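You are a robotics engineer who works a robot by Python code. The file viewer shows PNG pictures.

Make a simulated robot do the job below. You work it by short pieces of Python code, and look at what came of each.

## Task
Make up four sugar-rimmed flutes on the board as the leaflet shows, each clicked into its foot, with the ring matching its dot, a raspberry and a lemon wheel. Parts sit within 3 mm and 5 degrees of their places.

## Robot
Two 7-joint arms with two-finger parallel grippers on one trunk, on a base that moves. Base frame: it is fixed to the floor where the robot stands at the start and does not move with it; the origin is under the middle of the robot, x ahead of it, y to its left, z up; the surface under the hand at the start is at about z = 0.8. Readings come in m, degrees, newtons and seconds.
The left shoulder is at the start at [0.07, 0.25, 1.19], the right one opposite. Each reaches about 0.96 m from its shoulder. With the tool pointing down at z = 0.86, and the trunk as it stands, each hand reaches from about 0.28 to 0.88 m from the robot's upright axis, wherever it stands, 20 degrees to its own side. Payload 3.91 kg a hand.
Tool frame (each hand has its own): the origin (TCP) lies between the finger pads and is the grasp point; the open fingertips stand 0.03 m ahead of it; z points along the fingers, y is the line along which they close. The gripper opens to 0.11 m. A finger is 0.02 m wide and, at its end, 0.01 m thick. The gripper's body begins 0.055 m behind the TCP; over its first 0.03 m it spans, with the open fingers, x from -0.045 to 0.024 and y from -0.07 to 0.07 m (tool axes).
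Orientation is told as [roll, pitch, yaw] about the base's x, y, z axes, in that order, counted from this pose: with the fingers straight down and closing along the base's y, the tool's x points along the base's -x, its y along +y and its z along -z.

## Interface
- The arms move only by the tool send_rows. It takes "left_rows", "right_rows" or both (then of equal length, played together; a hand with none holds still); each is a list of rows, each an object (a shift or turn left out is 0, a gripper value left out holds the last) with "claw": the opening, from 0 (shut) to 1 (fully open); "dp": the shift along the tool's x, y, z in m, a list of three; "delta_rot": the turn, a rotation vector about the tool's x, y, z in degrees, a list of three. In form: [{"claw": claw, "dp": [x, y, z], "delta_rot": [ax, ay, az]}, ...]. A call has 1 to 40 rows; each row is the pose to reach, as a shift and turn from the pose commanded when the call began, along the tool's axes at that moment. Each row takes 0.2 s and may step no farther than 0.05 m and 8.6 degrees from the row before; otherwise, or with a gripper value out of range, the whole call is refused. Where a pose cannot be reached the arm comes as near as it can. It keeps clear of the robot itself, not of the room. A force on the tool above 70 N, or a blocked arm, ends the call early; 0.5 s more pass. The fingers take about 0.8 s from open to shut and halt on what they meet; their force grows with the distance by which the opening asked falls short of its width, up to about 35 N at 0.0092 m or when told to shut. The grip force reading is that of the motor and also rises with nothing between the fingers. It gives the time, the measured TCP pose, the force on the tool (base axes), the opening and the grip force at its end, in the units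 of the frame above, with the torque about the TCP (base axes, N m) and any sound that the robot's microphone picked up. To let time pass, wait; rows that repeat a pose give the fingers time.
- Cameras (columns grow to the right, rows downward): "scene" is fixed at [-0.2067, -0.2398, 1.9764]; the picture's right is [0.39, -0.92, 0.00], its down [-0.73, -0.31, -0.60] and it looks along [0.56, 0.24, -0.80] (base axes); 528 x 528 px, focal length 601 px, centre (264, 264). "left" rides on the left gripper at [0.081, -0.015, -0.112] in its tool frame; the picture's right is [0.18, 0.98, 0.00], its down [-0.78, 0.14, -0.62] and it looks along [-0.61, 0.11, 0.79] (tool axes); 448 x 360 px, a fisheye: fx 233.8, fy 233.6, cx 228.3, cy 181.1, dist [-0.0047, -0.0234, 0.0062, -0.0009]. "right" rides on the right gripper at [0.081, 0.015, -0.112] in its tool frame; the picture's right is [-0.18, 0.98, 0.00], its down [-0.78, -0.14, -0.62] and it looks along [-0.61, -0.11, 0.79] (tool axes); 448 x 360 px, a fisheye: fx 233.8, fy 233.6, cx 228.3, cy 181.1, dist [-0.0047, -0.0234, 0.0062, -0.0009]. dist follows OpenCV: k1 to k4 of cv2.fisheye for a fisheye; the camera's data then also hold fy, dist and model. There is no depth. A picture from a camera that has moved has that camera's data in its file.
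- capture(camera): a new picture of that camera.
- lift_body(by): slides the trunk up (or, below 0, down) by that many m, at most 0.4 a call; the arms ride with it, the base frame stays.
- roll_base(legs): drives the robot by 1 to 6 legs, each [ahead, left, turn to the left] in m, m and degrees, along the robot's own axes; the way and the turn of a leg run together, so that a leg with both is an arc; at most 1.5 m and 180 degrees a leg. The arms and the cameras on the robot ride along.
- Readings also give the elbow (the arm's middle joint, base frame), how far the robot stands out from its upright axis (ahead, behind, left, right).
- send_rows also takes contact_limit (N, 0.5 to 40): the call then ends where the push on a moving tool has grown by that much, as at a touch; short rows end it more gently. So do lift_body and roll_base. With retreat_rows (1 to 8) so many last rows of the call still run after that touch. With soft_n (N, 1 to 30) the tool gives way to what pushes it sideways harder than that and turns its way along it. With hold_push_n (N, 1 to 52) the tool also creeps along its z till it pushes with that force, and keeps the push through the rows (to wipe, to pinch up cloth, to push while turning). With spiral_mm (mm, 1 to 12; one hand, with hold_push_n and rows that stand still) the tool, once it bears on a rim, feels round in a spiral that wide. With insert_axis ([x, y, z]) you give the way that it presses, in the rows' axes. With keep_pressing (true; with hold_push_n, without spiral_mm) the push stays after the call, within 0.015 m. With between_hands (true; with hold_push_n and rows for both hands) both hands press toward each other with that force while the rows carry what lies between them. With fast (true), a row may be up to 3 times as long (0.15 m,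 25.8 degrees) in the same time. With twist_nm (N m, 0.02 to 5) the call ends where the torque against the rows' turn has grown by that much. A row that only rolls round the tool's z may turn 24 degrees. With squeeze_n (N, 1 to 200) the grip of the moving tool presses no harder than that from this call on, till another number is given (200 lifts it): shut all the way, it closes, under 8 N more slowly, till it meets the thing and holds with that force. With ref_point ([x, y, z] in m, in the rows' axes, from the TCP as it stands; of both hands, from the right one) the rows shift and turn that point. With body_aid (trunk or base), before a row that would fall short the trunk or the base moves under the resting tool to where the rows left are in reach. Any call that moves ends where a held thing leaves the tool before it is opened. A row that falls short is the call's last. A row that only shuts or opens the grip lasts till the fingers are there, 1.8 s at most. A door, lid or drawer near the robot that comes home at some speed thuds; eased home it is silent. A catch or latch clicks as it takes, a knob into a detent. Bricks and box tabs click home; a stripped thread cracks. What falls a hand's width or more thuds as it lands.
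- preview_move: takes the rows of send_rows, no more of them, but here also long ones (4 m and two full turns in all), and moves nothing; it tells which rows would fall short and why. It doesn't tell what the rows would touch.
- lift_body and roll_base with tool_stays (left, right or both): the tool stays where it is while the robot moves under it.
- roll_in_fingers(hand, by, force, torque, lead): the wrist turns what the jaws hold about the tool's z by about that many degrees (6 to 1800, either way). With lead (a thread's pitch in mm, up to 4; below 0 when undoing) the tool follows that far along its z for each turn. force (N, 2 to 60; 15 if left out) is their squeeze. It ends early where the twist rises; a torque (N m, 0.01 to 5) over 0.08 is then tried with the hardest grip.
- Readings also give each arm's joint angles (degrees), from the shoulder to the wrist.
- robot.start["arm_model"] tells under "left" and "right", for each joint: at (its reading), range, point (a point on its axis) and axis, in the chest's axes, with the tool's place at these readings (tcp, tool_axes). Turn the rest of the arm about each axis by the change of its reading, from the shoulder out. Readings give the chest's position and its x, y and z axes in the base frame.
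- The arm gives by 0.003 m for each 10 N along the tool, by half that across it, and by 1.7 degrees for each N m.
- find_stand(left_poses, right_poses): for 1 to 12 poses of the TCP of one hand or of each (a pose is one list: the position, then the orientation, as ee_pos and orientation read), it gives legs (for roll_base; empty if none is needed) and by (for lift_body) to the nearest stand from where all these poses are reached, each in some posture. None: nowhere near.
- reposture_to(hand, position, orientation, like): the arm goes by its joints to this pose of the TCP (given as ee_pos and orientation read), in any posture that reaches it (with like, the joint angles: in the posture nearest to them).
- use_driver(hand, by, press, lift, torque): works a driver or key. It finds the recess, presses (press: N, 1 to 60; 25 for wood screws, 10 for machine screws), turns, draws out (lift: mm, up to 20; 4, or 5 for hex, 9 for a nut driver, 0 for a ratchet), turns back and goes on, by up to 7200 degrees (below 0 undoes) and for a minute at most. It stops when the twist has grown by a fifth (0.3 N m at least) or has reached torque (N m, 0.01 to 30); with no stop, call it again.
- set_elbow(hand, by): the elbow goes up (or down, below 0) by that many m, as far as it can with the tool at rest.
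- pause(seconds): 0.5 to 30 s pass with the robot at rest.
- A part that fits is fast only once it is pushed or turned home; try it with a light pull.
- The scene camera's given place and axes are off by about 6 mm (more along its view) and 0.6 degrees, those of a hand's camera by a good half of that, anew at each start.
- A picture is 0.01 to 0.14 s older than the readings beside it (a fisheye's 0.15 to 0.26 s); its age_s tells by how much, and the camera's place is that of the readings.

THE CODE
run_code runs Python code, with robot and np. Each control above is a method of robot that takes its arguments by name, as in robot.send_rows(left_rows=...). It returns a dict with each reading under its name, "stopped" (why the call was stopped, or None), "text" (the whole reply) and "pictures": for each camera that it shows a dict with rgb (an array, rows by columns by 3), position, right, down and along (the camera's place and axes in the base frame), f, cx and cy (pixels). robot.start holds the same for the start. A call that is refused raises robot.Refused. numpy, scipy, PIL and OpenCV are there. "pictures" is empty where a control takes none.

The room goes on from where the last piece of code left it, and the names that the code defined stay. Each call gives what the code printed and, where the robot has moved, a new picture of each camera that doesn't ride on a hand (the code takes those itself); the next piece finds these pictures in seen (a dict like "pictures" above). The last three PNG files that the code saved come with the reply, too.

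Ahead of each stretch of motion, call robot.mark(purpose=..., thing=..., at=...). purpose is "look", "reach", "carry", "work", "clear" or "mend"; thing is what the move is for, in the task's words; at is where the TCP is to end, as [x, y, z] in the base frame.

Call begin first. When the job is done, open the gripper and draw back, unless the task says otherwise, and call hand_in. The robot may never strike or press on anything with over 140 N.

Request:
begin()

```text
The code runs in /workdir/runs/start0.
time_s: 0.0
left_ee_pos: [0.5712, 0.2576, 1.0675]
left_orientation: [0.0, 0.0, 0.0]
left_wrist_force: [-0.4, 0.3, 0.4]
left_ft_torque: [-0.02, 0.03, -0.01]
left_opening: 0.11
left_grip_force: 0.1
left_joint angles: [79.8, 47.9, -65.8, 104.9, -92.6, 107.6, -124.9]
left_elbow: [0.3485, 0.5347, 1.1475]
right_ee_pos: [0.5758, -0.2448, 1.1352]
right_orientation: [0.0, 0.1, 0.0]
right_wrist_force: [-0.2, -0.1, -0.3]
right_ft_torque: [0.03, 0.04, 0.02]
right_opening: 0.1099
right_grip_force: 0.1
right_joint angles: [84.0, 43.7, -60.9, 101.5, -89.5, 115.3, -123.2]
right_elbow: [0.3711, -0.5155, 1.1655]
trunk travel left (down, up): [-0.625, 0.315]
robot x, y, heading: [0.0021, 0.0005, -0.0]
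stands out: [0.631, 0.29, 0.618, 0.599]
chest position: [0.0055, -0.001, 1.1902]
chest axes: [[1.0, 0.0, -0.0041], [0.0, 1.0, -0.0001], [0.0041, 0.0001, 1.0]]
at 0 s; pictures: scene
```

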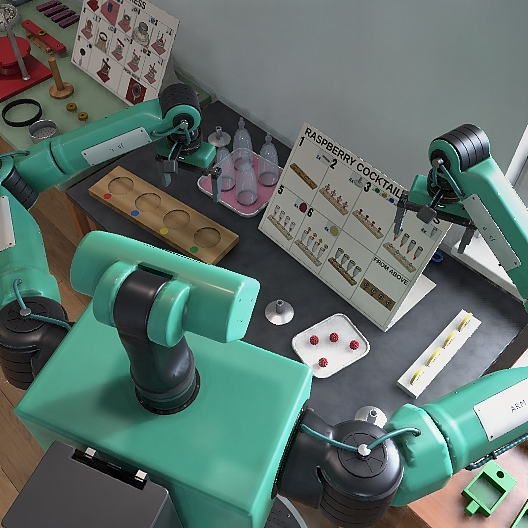

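```python
from PIL import Image
import os
print(robot.start.keys())
print(robot.start["arm_model"])
def save(p,name,s=2):
    im=Image.fromarray(p['rgb']); im=im.resize((im.width*s,im.height*s),Image.LANCZOS); im.save(name)
L=robot.capture(camera="left"); R=robot.capture(camera="right"); S=robot.capture(camera="scene")
print(L.keys())
L0=L['pictures']['left'];R0=R['pictures']['right'];S0=S['pictures']['scene']
print({k:v for k,v in L0.items() if k!='rgb'})
print({k:v for k,v in S0.items() if k!='rgb'})
save(L0,'L0.png',3);save(R0,'R0.png',3);save(S0,'S0.png',3)
```

```text
dict_keys(['stopped', 'text', 'time_s', 'left_ee_pos', 'left_orientation', 'left_wrist_force', 'left_ft_torque', 'left_opening', 'left_grip_force', 'left_joint angles', 'left_elbow', 'right_ee_pos', 'right_orientation', 'right_wrist_force', 'right_ft_torque', 'right_opening', 'right_grip_force', 'right_joint angles', 'right_elbow', 'trunk travel left (down, up)', 'robot x, y, heading', 'stands out', 'chest position', 'chest axes', 'pictures', 'arm_model'])
{'left': {'at': [79.81, 47.95, -65.82, 104.92, -92.64, 107.62, -124.89], 'range': [[-66.0, 170.0], [-23.0, 147.0], [-147.0, 147.0], [2.0, 144.0], [-164.0, 164.0], [-115.0, 115.0], [-172.0, 172.0]], 'point': [[0.0651, 0.1743, 0.0006], [0.0651, 0.2499, 0.0006], [0.1443, 0.339, -0.0133], [0.3438, 0.5347, -0.0399], [0.4247, 0.4534, -0.0044], [0.5614, 0.2567, 0.0727], [0.5617, 0.2567, 0.0177]], 'axis': [[0.0, -1.0, -0.0001], [0.1729, -0.0001, 0.9849], [-0.6597, -0.7426, 0.1157], [0.1419, -0.2743, -0.9511], [-0.5433, 0.7816, -0.3065], [0.82, 0.5723, 0.0058], [-0.007, -0.0001, 1.0]], 'slides': [False, False, False, False, False, False, False], 'tcp': [0.5627, 0.2568, -0.1173], 'tool_axes': [[-1.0, -0.0003, -0.007], [-0.0003, 1.0, 0.0001], [0.007, 0.0001, -1.0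]]}, 'right': {'at': [84.03, 43.74, -60.85, 101.54, -89.48, 115.26, -123.24], 'range': [[-66.0, 170.0], [-23.0, 147.0], [-147.0, 147.0], [2.0, 144.0], [-164.0, 164.0], [-115.0, 115.0], [-172.0, 172.0]], 'point': [[0.0651, -0.1745, 0.0006], [0.0651, -0.2501, 0.0006], [0.1514, -0.3331, -0.0081], [0.3657, -0.514, -0.0198], [0.4407, -0.4355, 0.0314], [0.5646, -0.2452, 0.1396], [0.565, -0.2452, 0.0846]], 'axis': [[0.0, -1.0, -0.0001], [-0.0999, 0.0001, -0.995], [0.7189, -0.6914, -0.0722], [-0.2478, -0.3519, 0.9026], [0.4926, 0.7565, 0.4302], [-0.8364, 0.5481, -0.006], [0.0071, 0.0, -1.0]], 'slides': [False, False, False, False, False, False, False], 'tcp': [0.566, -0.2452, -0.0504], 'tool_axes': [[-1.0, 0.0, -0.0071], [0.0, 1.0, 0.0], [0.0071, 0.0, -1.0]]}}
dict_keys(['stopped', 'text', 'taken', 'pictures'])
{'position': array([0.4903, 0.243 , 1.1778]), 'right': array([-1.78e-01,  9.84e-01,  4.00e-04]), 'down': array([0.7761, 0.1401, 0.6149]), 'along': array([ 0.6051,  0.1098, -0.7885]), 'f': 233.8, 'cx': 228.3, 'cy': 181.1, 'fy': 233.6, 'dist': array([-0.0047, -0.0234,  0.0062, -0.0009]), 'model': 'fisheye', 'age_s': 0.223}
{'position': array([-0.2067, -0.2398,  1.9764]), 'right': array([ 0.3902, -0.9207,  0.    ]), 'down': array([-0.7339, -0.311 , -0.6039]), 'along': array([ 0.556 ,  0.2356, -0.7971]), 'f': 601.3, 'cx': 264.0, 'cy': 264.0, 'age_s': 0.096}
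at 0 s; pictures: L0.png, R0.png, S0.png
```

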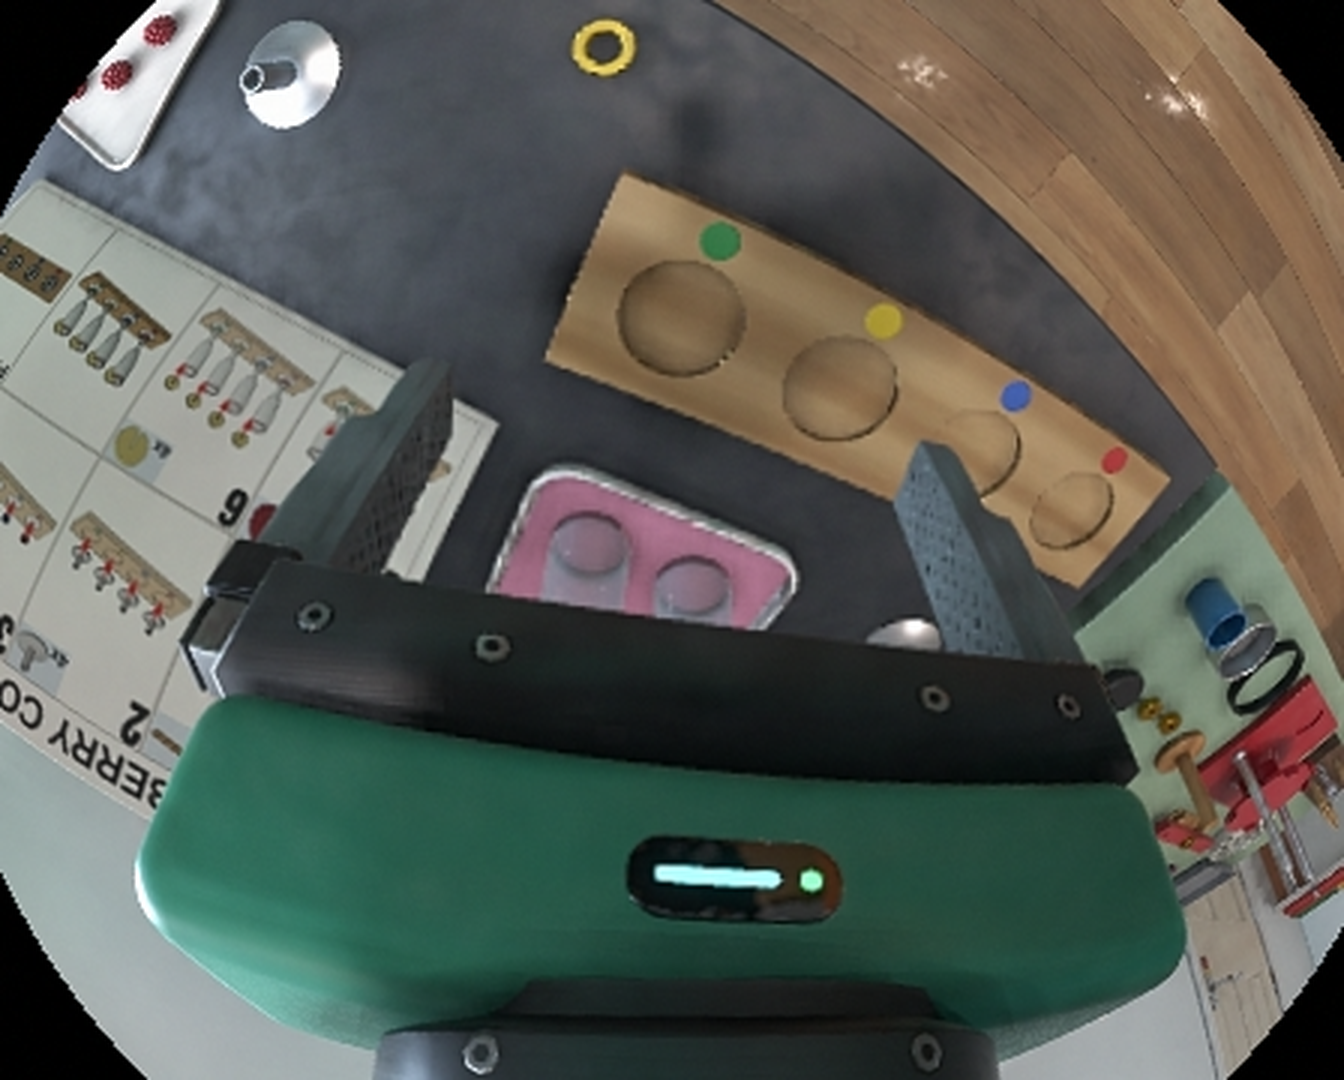

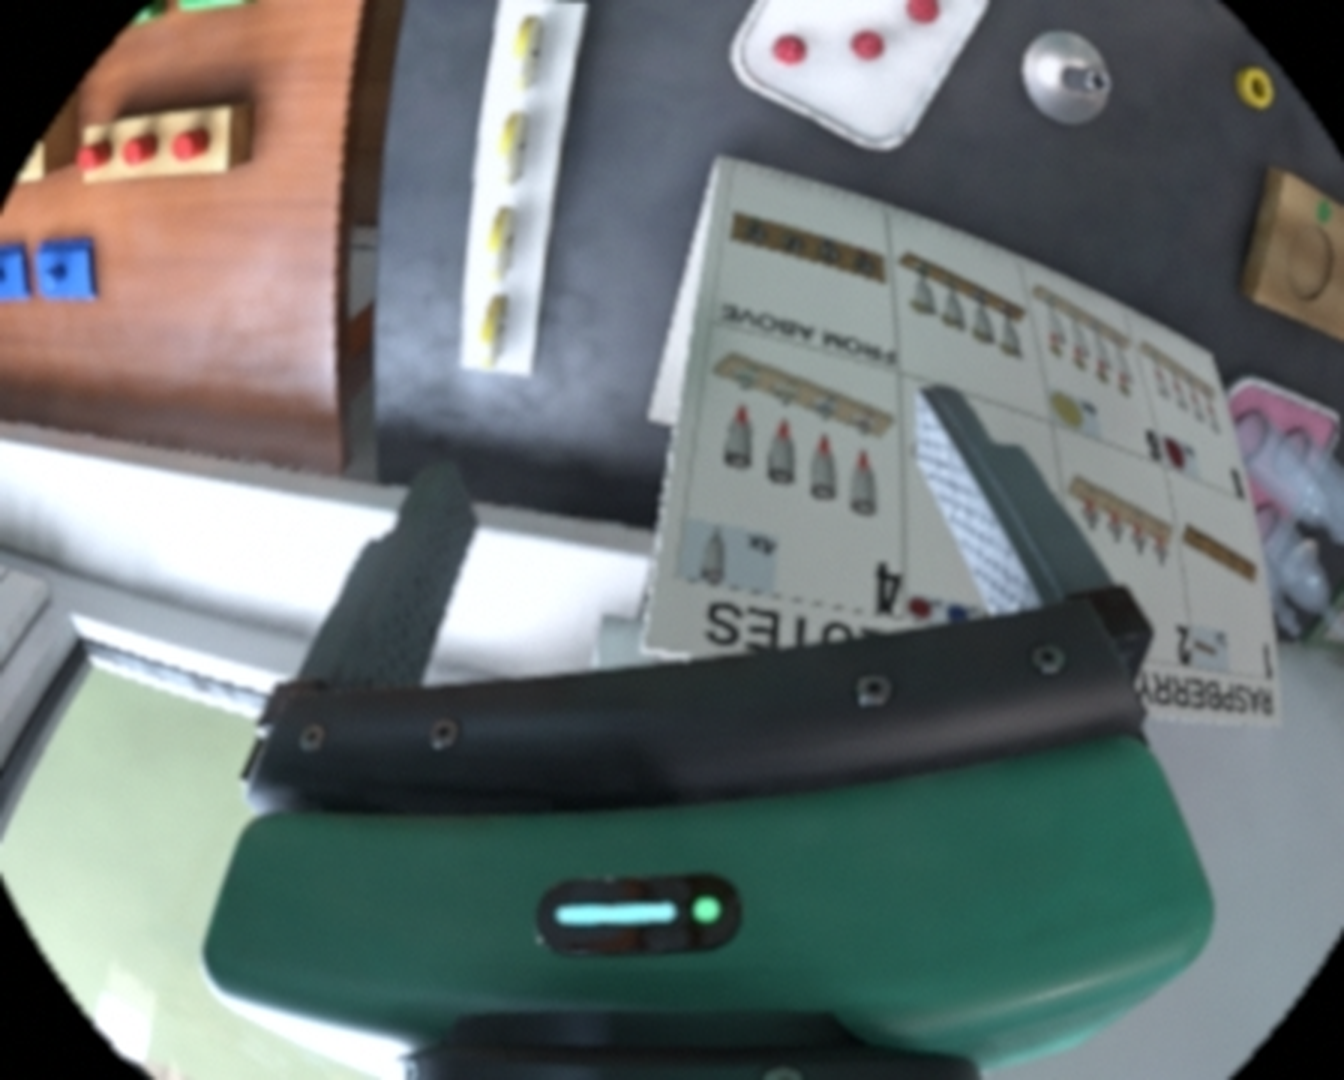

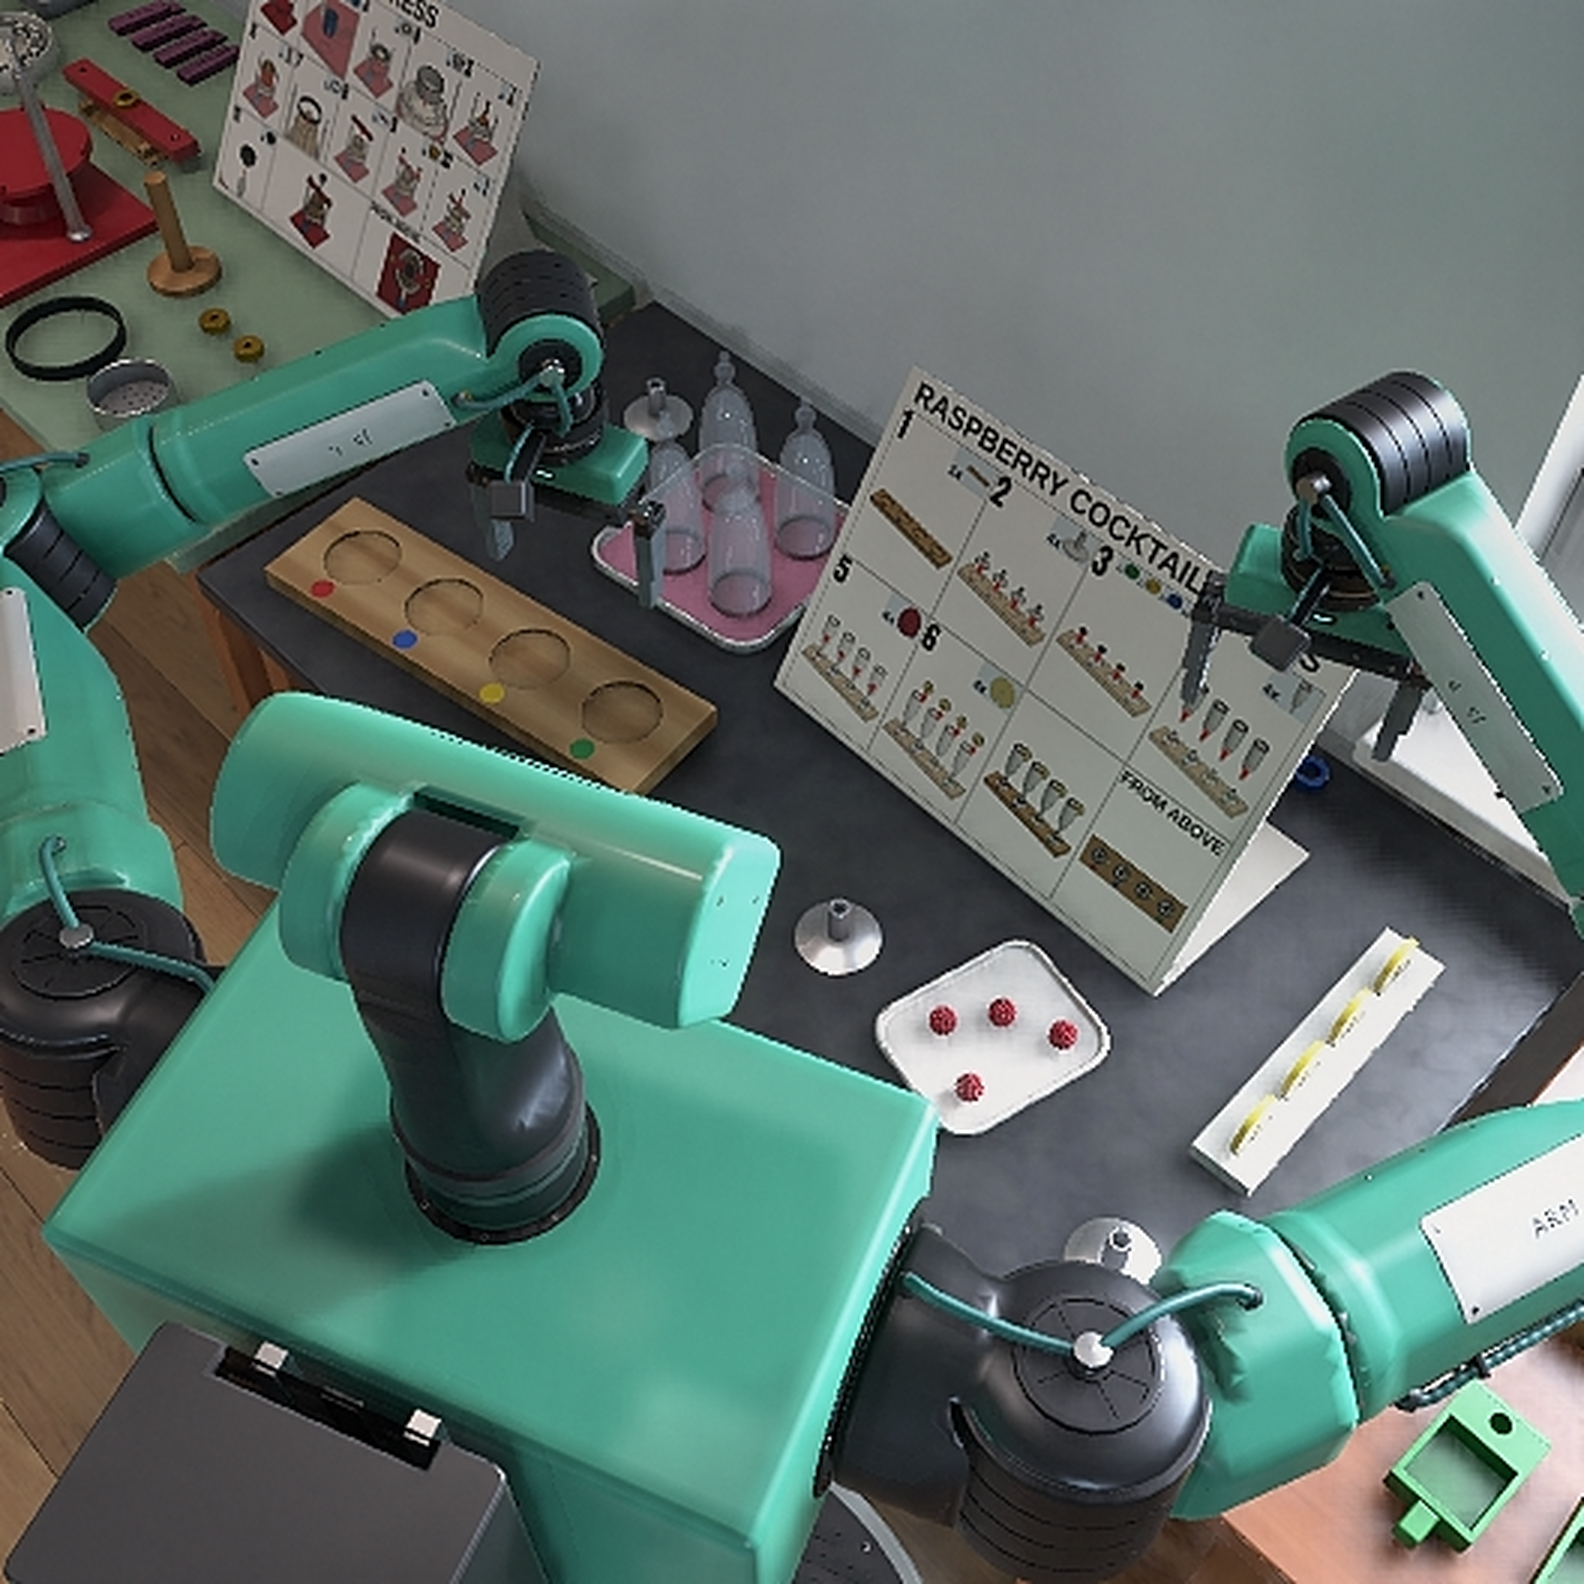

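```python
import cv2
from scipy.spatial.transform import Rotation as Rot
from PIL import ImageDraw
np.set_printoptions(precision=4,suppress=True,linewidth=150)
def ray(p,u,v):
    if p.get('model')=='fisheye':
        x=(u-p['cx'])/p['f'];y=(v-p['cy'])/p['fy'];td=np.hypot(x,y);k=p['dist'];t=td
        for i in range(20):
            f=t*(1+k[0]*t**2+k[1]*t**4+k[2]*t**6+k[3]*t**8)-td
            t-=f/(1+3*k[0]*t**2+5*k[1]*t**4+7*k[2]*t**6+9*k[3]*t**8)
        s=np.sin(t)/max(td,1e-9);d=np.array([x*s,y*s,np.cos(t)])
    else:
        d=np.array([(u-p['cx'])/p['f'],(v-p['cy'])/p['f'],1.]);d/=np.linalg.norm(d)
    return d[0]*p['right']+d[1]*p['down']+d[2]*p['along']
def proj(p,P):
    P=np.asarray(P,float);D=P-p['position'];x=D@p['right'];y=D@p['down'];z=D@p['along']
    if p.get('model')=='fisheye':
        r=np.hypot(x,y);t=np.arctan2(r,z);k=p['dist'];td=t*(1+k[0]*t**2+k[1]*t**4+k[2]*t**6+k[3]*t**8)
        s=td/np.maximum(r,1e-9);return np.stack([p['cx']+p['f']*x*s,p['cy']+p['fy']*y*s],-1)
    return np.stack([p['cx']+p['f']*x/z,p['cy']+p['f']*y/z],-1)
def hit(p,u,v,z):
    d=ray(p,u,v);return p['position']+d*(z-p['position'][2])/d[2]
def tri(obs):
    A=np.zeros((3,3));b=np.zeros(3)
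    for p,u,v in obs:
        d=ray(p,u,v);M=np.eye(3)-np.outer(d,d);A+=M;b+=M@p['position']
    X=np.linalg.solve(A,b)
    return X,[np.round(proj(p,X)-[u,v],1) for p,u,v in obs]
def plane_view(p,O,ex,ey,w,h,res):
    us,vs=np.meshgrid(np.arange(w),np.arange(h))
    P=np.asarray(O)+us[...,None]*res*np.asarray(ex)+vs[...,None]*res*np.asarray(ey)
    uv=proj(p,P).astype(np.float32)
    return cv2.remap(p['rgb'],uv[...,0],uv[...,1],cv2.INTER_CUBIC)
def top(p,x0,x1,y0,y1,z,res=0.001,grid=0.05,name=None):
    # picture up = +x, left = +y
    im=plane_view(p,[x1,y1,z],[0,-1,0],[-1,0,0],int((y1-y0)/res),int((x1-x0)/res),res)
    im=Image.fromarray(im);d=ImageDraw.Draw(im)
    if grid:
        for x in np.arange(np.ceil(x0/grid)*grid,x1,grid):
            for y in np.arange(np.ceil(y0/grid)*grid,y1,grid):
                u=(y1-y)/res;v=(x1-x)/res;d.line([u-3,v,u+3,v],fill=(0,255,255));d.line([u,v-3,u,v+3],fill=(0,255,255))
            d.text((2,(x1-x)/res-5),'%.3f'%x,fill=(255,255,0))
        for y in np.arange(np.ceil(y0/grid)*grid,y1,grid): d.text(((y1-y)/res-14,2),'%.3f'%y,fill=(255,255,0))
    if name: im.save(name)
    return im
def crop(p,u0,v0,u1,v1,s,name=None,step=10,gain=1.0,pts=None):
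    a=p['rgb'][v0:v1,u0:u1]
    a=np.clip(a.astype(float)*gain,0,255).astype(np.uint8)
    im=Image.fromarray(a).resize((a.shape[1]*s,a.shape[0]*s),Image.BICUBIC);d=ImageDraw.Draw(im)
    if step:
        for u in range(-(-u0//step)*step,u1,step):
            x=(u-u0+.5)*s;d.line([x,0,x,6],fill=(255,255,0));d.text((x-8,8),str(u),fill=(255,255,0))
        for v in range(-(-v0//step)*step,v1,step):
            y=(v-v0+.5)*s;d.line([0,y,6,y],fill=(255,255,0));d.text((8,y-5),str(v),fill=(255,255,0))
    if pts is not None:
        for q in np.atleast_2d(pts):
            x=(q[0]-u0+.5)*s;y=(q[1]-v0+.5)*s;d.ellipse([x-1.5,y-1.5,x+1.5,y+1.5],fill=(255,0,0))
    if name: im.save(name)
    return im
src=np.float32([[913,367],[1374,640],[1156,992],[775,684]])/3-1/3
M=cv2.getPerspectiveTransform(np.float32([[0,0],[1500,0],[1500,1050],[0,1050]]),src)
Image.fromarray(cv2.warpPerspective(S0['rgb'],M,(1500,1050),flags=cv2.INTER_LANCZOS4|cv2.WARP_INVERSE_MAP)).save('leaf.png')
top(S0,0.1,0.95,-0.7,0.7,0.8,name='topS.png')
top(L0,0.1,0.95,-0.7,0.7,0.8,name='topL.png')
```

```text
at 0 s; pictures: leaf.png, topS.png, topL.png
```

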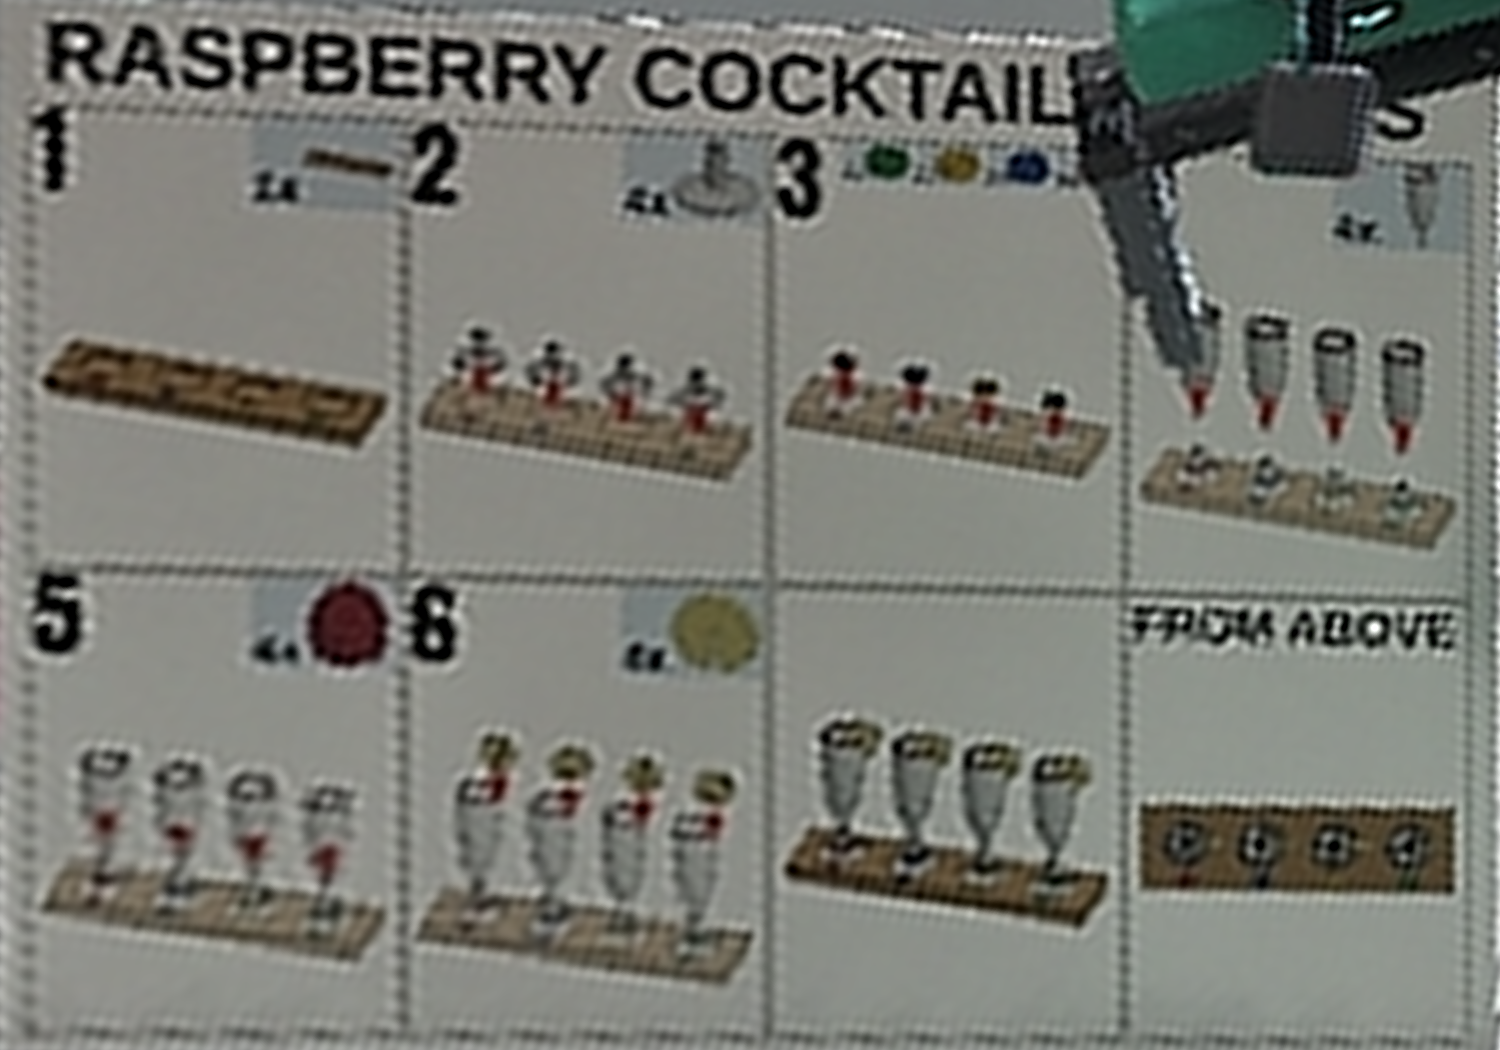

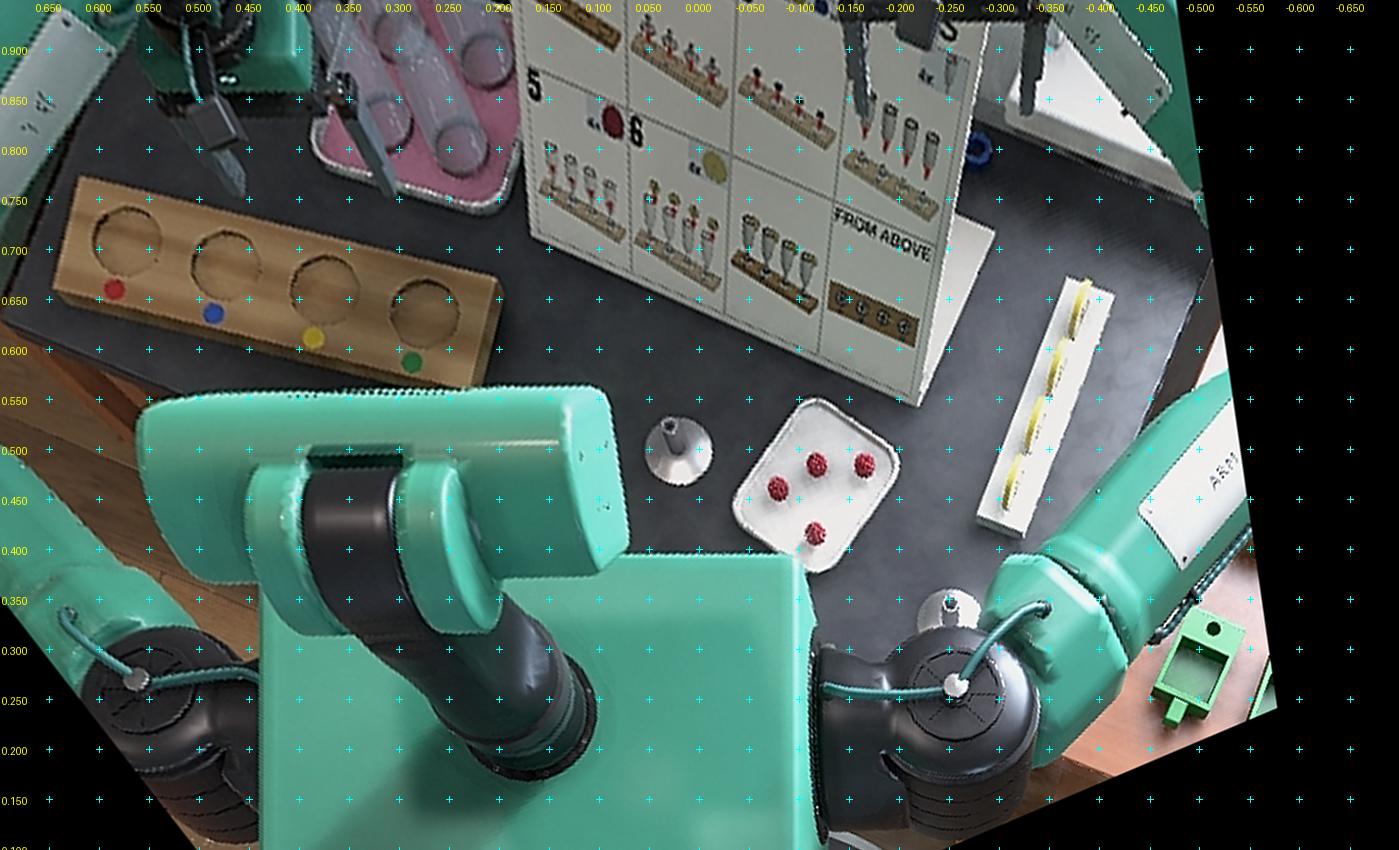

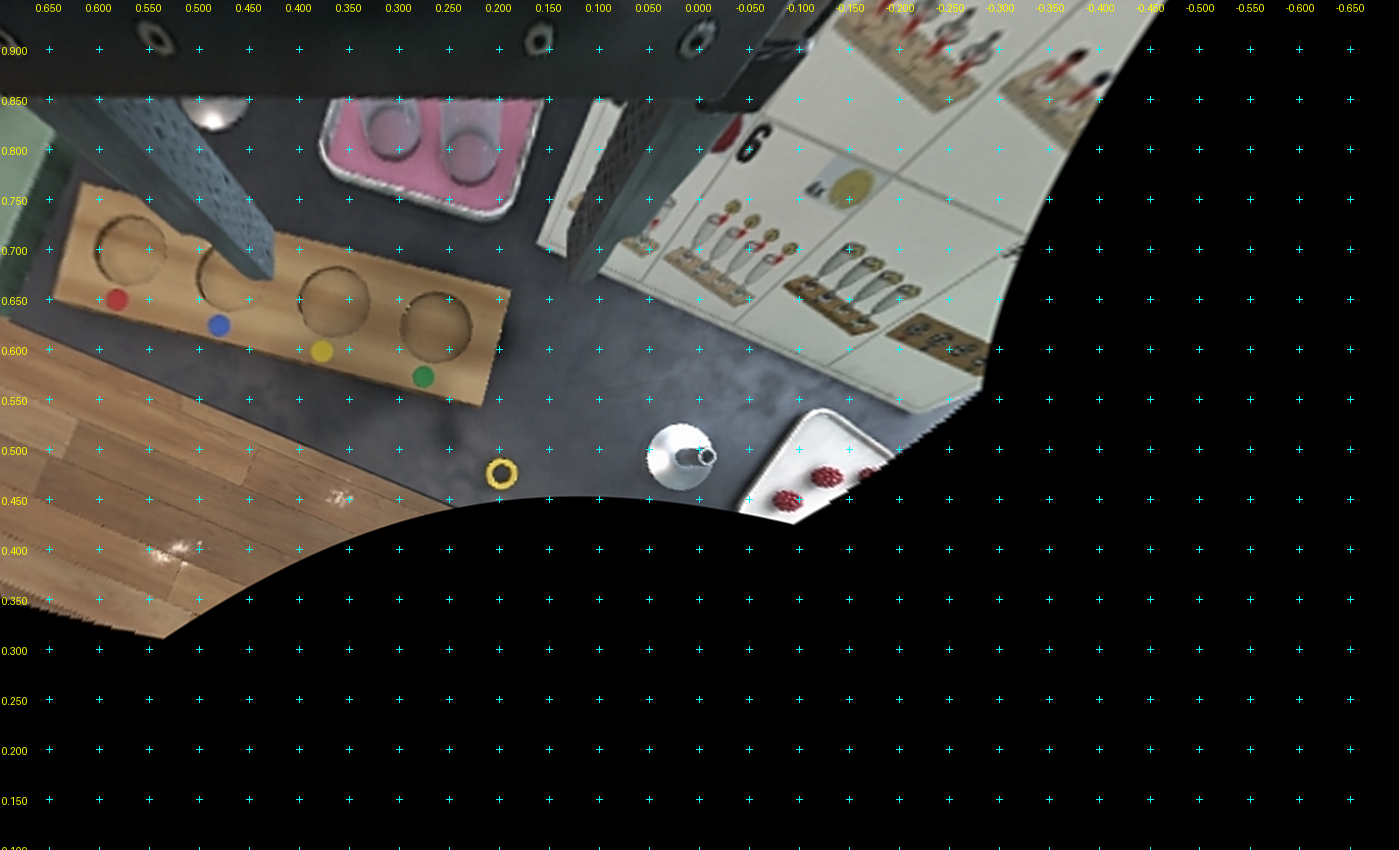

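```python
top(R0,0.1,0.95,-0.7,0.7,0.8,name='topR.png')
crop(S0,180,90,300,225,10,'c1.png',gain=1.3)
crop(L0,0,50,180,280,6,'c2.png',gain=1.3)
```

```text
at 0 s; pictures: topR.png, c1.png, c2.png
```

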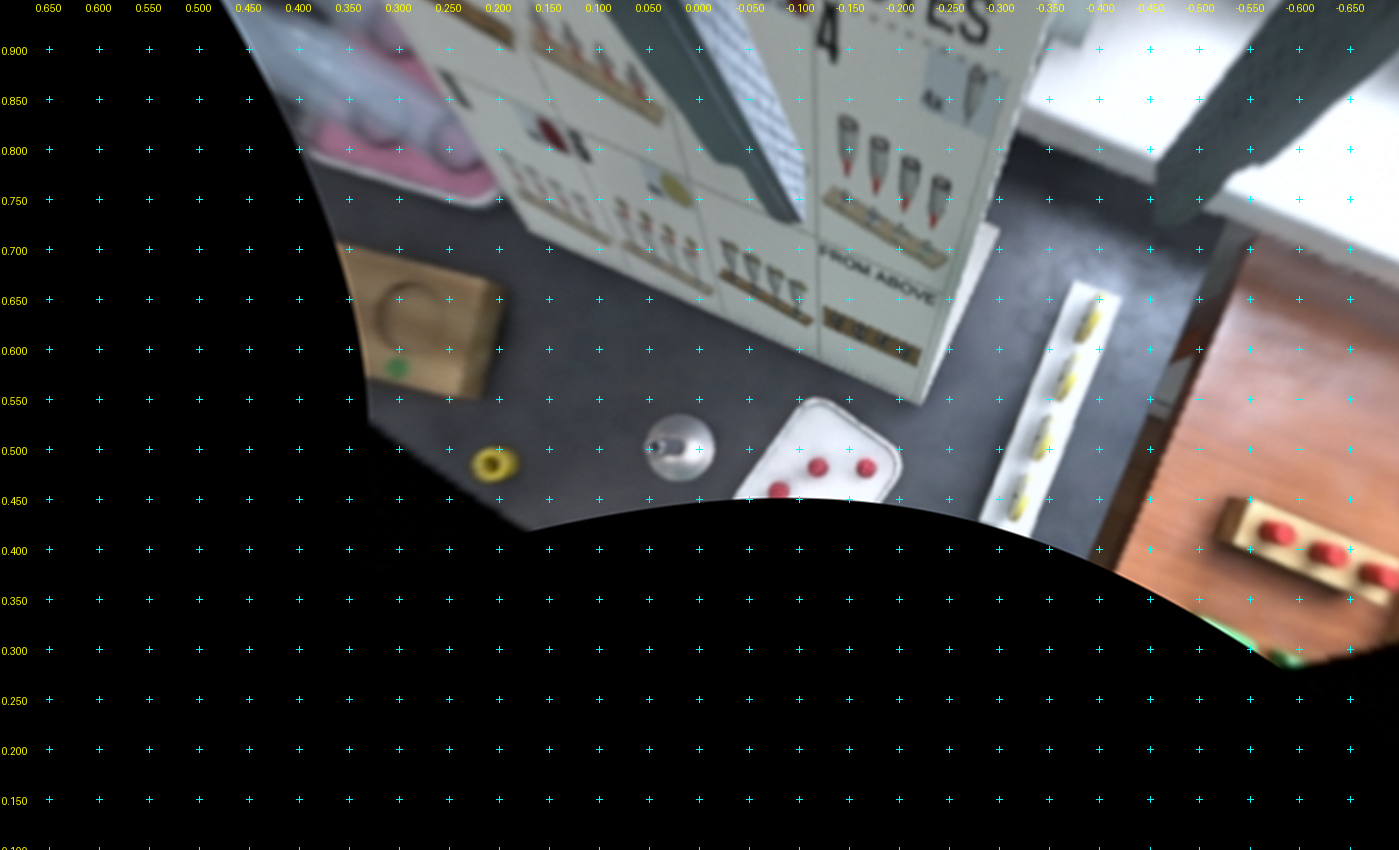

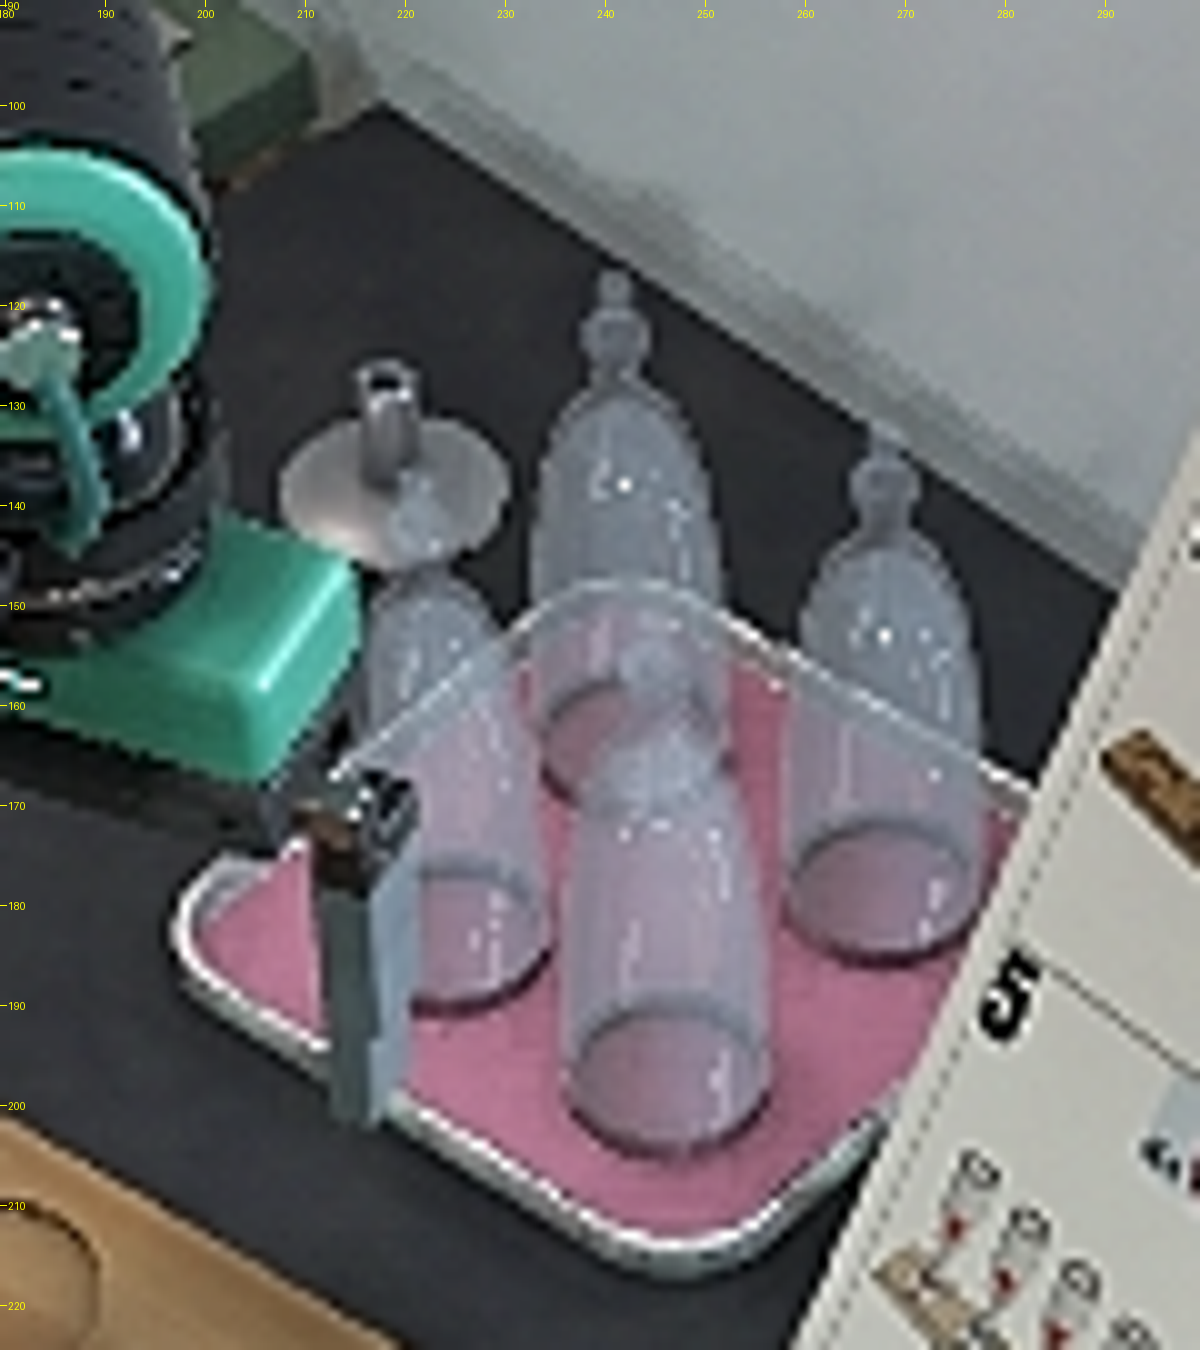

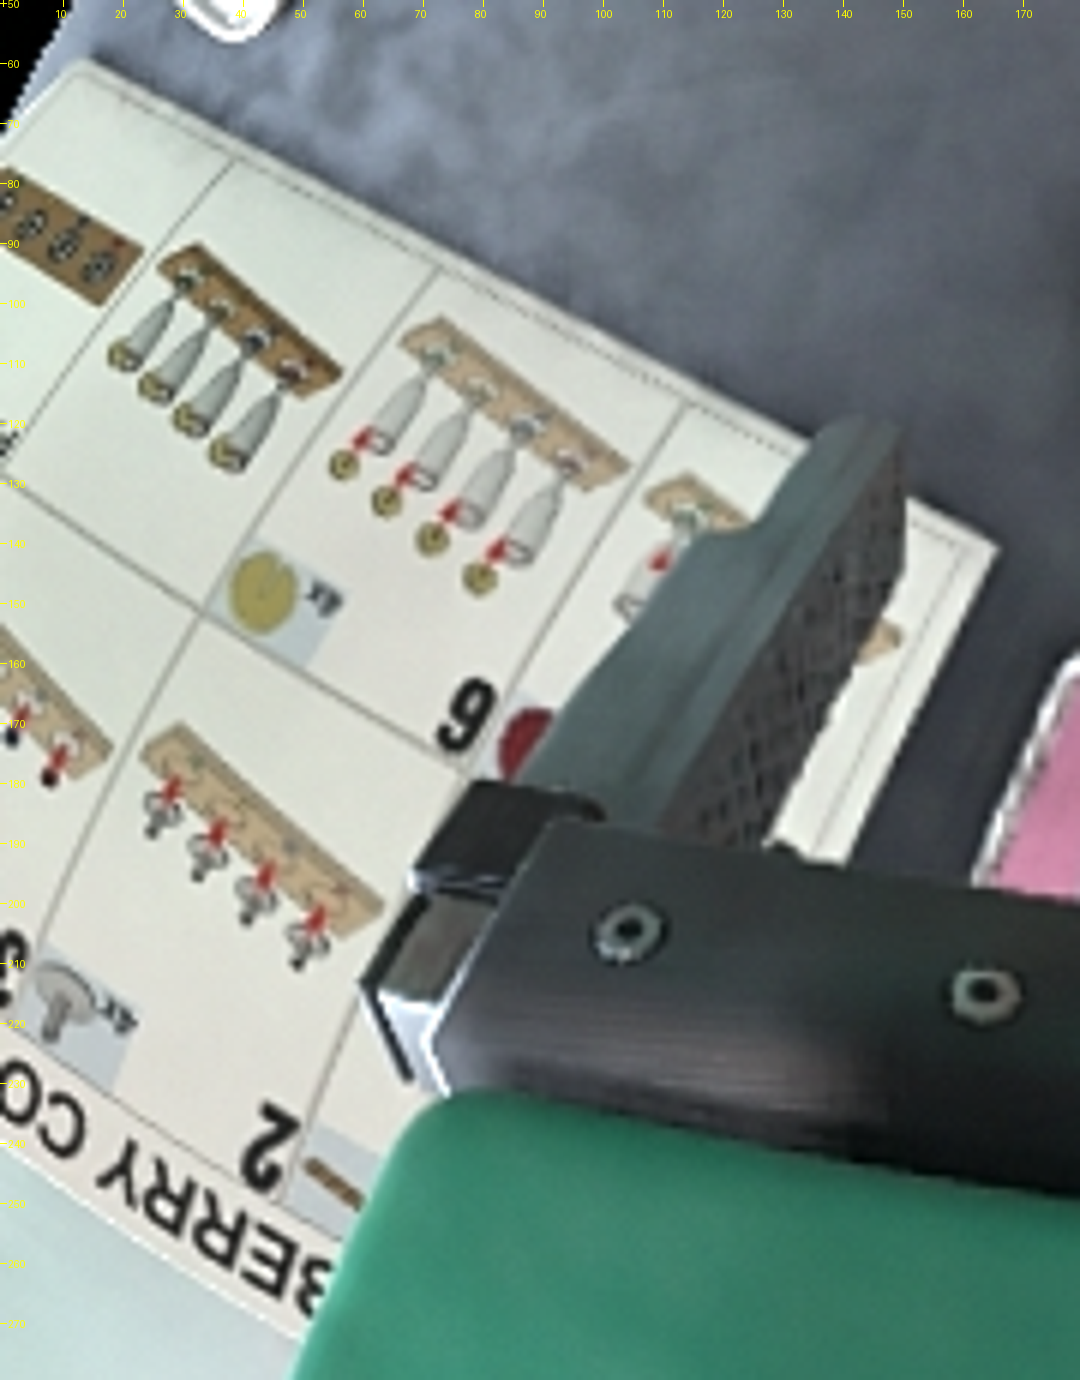

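```python
def q3(p,X,Y): return (p,X/3-1/3,Y/3-1/3)
pts={
'foot top':[q3(S0,840,908),q3(L0,252,78),q3(R0,1096,80)],
'foot base':[q3(S0,838,938),q3(L0,292,75),q3(R0,1066,77)],
'green':[q3(S0,582,748),q3(L0,720,241),q3(R0,1325,212)],
'yellow':[q3(S0,491,692),q3(L0,883,321)],
'blue':[q3(S0,405,639),q3(L0,1016,396)],
'red':[q3(S0,323,589),q3(L0,1114,460)],
'yring':[q3(L0,604,47),q3(R0,1255,88)],
'leafBL':[q3(S0,775,684),q3(L0,498,424),q3(R0,1212,352)],
'leafBR':[q3(S0,1156,992),q3(L0,40,180),q3(R0,718,156)],
'leafTL':[q3(S0,913,367),q3(R0,1280,720)],
'berry1':[q3(S0,942,1020),q3(L0,160,30),q3(R0,923,8)],
'berry2':[q3(S0,1002,1012),q3(L0,117,75),q3(R0,868,45)],
'berry3':[q3(S0,1063,1034),q3(R0,790,49)],
'lemon1':[q3(S0,1396,965),q3(R0,492,330)],
'lemon4':[q3(S0,1252,1125),q3(R0,528,50)],
'boardFR':[q3(S0,716,706),q3(L0,545,358)],
'boardFL':[q3(S0,357,497),q3(L0,1078,588)],
'boardNL':[q3(S0,265,567),q3(L0,1170,480)],
'flute1':[(S0,246,197),q3(L0,589,542)],
}
for k,o in pts.items(): print(k,*tri(o))
for nm,b,t in [('f1',(246,197),(245,150)),('f2',(224,183),(221,136)),('f3',(268,178.5),(267.5,132)),('f4',(243,164),(241,117))]:
    B=hit(S0,*b,0.805);zs=np.linspace(0.85,1.05,201);uv=proj(S0,np.c_[np.full(201,B[0]),np.full(201,B[1]),zs]);i=np.argmin(abs(uv[:,1]-t[1]));print(nm,B,zs[i],uv[i])
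print(hit(S0,218.8,138.5,0.803),hit(S0,372,417,0.803),hit(S0,436,257,0.803))
print('table corners',hit(S0,217.5,99.5,0.8),hit(S0,65,190,0.8),hit(S0,527,325,0.8),hit(S0,527,314,0.8))
```

```text
foot top [0.498  0.0201 0.8408] [array([0.1, 0.5]), array([-0.4,  2.9]), array([ 0.3, -2. ])]
foot base [0.4987 0.0211 0.7983] [array([0.1, 0.3]), array([-0.3,  2.3]), array([ 0.1, -1.8])]
green [0.5729 0.276  0.8239] [array([0.7, 0.1]), array([0.3, 3. ]), array([-0.1, -2. ])]
yellow [0.5882 0.3668 0.8363] [array([0.7, 0. ]), array([ 1. , -0.2])]
blue [0.6138 0.4642 0.8315] [array([0.8, 0.5]), array([1.2, 0.5])]
red [0.6425 0.5664 0.822 ] [array([0.5, 0.8]), array([0.7, 0.9])]
yring [0.4819 0.1996 0.8062] [array([-0.6,  3. ]), array([-0., -2.])]
leafBL [0.7102 0.1649 0.8056] [array([0.2, 0.5]), array([-0.1,  2.7]), array([-0.1, -1.6])]
leafBR [ 0.5426 -0.2184  0.8015] [array([-0.3,  1.4]), array([-0.7,  2.5]), array([ 0.6, -1.4])]
leafTL [0.8557 0.1077 1.058 ] [array([ 0.5, -0.6]), array([ 0.2, -0.9])]
berry1 [ 0.455  -0.0795  0.8088] [array([0.1, 0.6]), array([-0.4,  2.5]), array([ 0.5, -2. ])]
berry2 [ 0.4789 -0.1181  0.8086] [array([0.1, 0.6]), array([-0.4,  2.5]), array([ 0.3, -2.1])]
berry3 [ 0.4823 -0.1654  0.8049] [array([0.3, 0.2]), array([0.4, 0. ])]
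lemon1 [ 0.6207 -0.3777  0.8309] [array([ 0.8, -0.2]), array([ 0.6, -0.6])]
lemon4 [ 0.4537 -0.3123  0.8242] [array([0.8, 0.1]), array([ 0.9, -0.4])]
boardFR [0.6471 0.1931 0.8319] [array([-0.8,  0.7]), array([-1. ,  1.3])]
boardFL [0.7596 0.6057 0.8146] [array([0.2, 0.8]), array([0.3, 0.9])]
boardNL [0.6464 0.6295 0.8202] [array([0.4, 0.9]), array([0.6, 0.9])]
flute1 [0.7765 0.23   0.8239] [array([-0.7,  1.5]), array([-0.6,  2.1])]
f1 [0.7982 0.2382 0.805 ] 0.971 [244.4087 150.0825]
f2 [0.8226 0.3146 0.805 ] 0.97 [220.5322 136.1443]
f3 [0.8852 0.211  0.805 ] 0.969 [268.3698 131.8834]
f4 [0.9105 0.2974 0.805 ] 0.97 [241.2449 116.8869]
[0.9821 0.4067 0.803 ] [ 0.3355 -0.2508  0.803 ] [ 0.7975 -0.2757  0.803 ]
table corners [1.146  0.4898 0.8   ] [0.6351 0.7019 0.8   ] [ 0.6872 -0.5121  0.8   ] [ 0.7175 -0.5077  0.8   ]
at 0 s; pictures: none, as the robot has not moved
```

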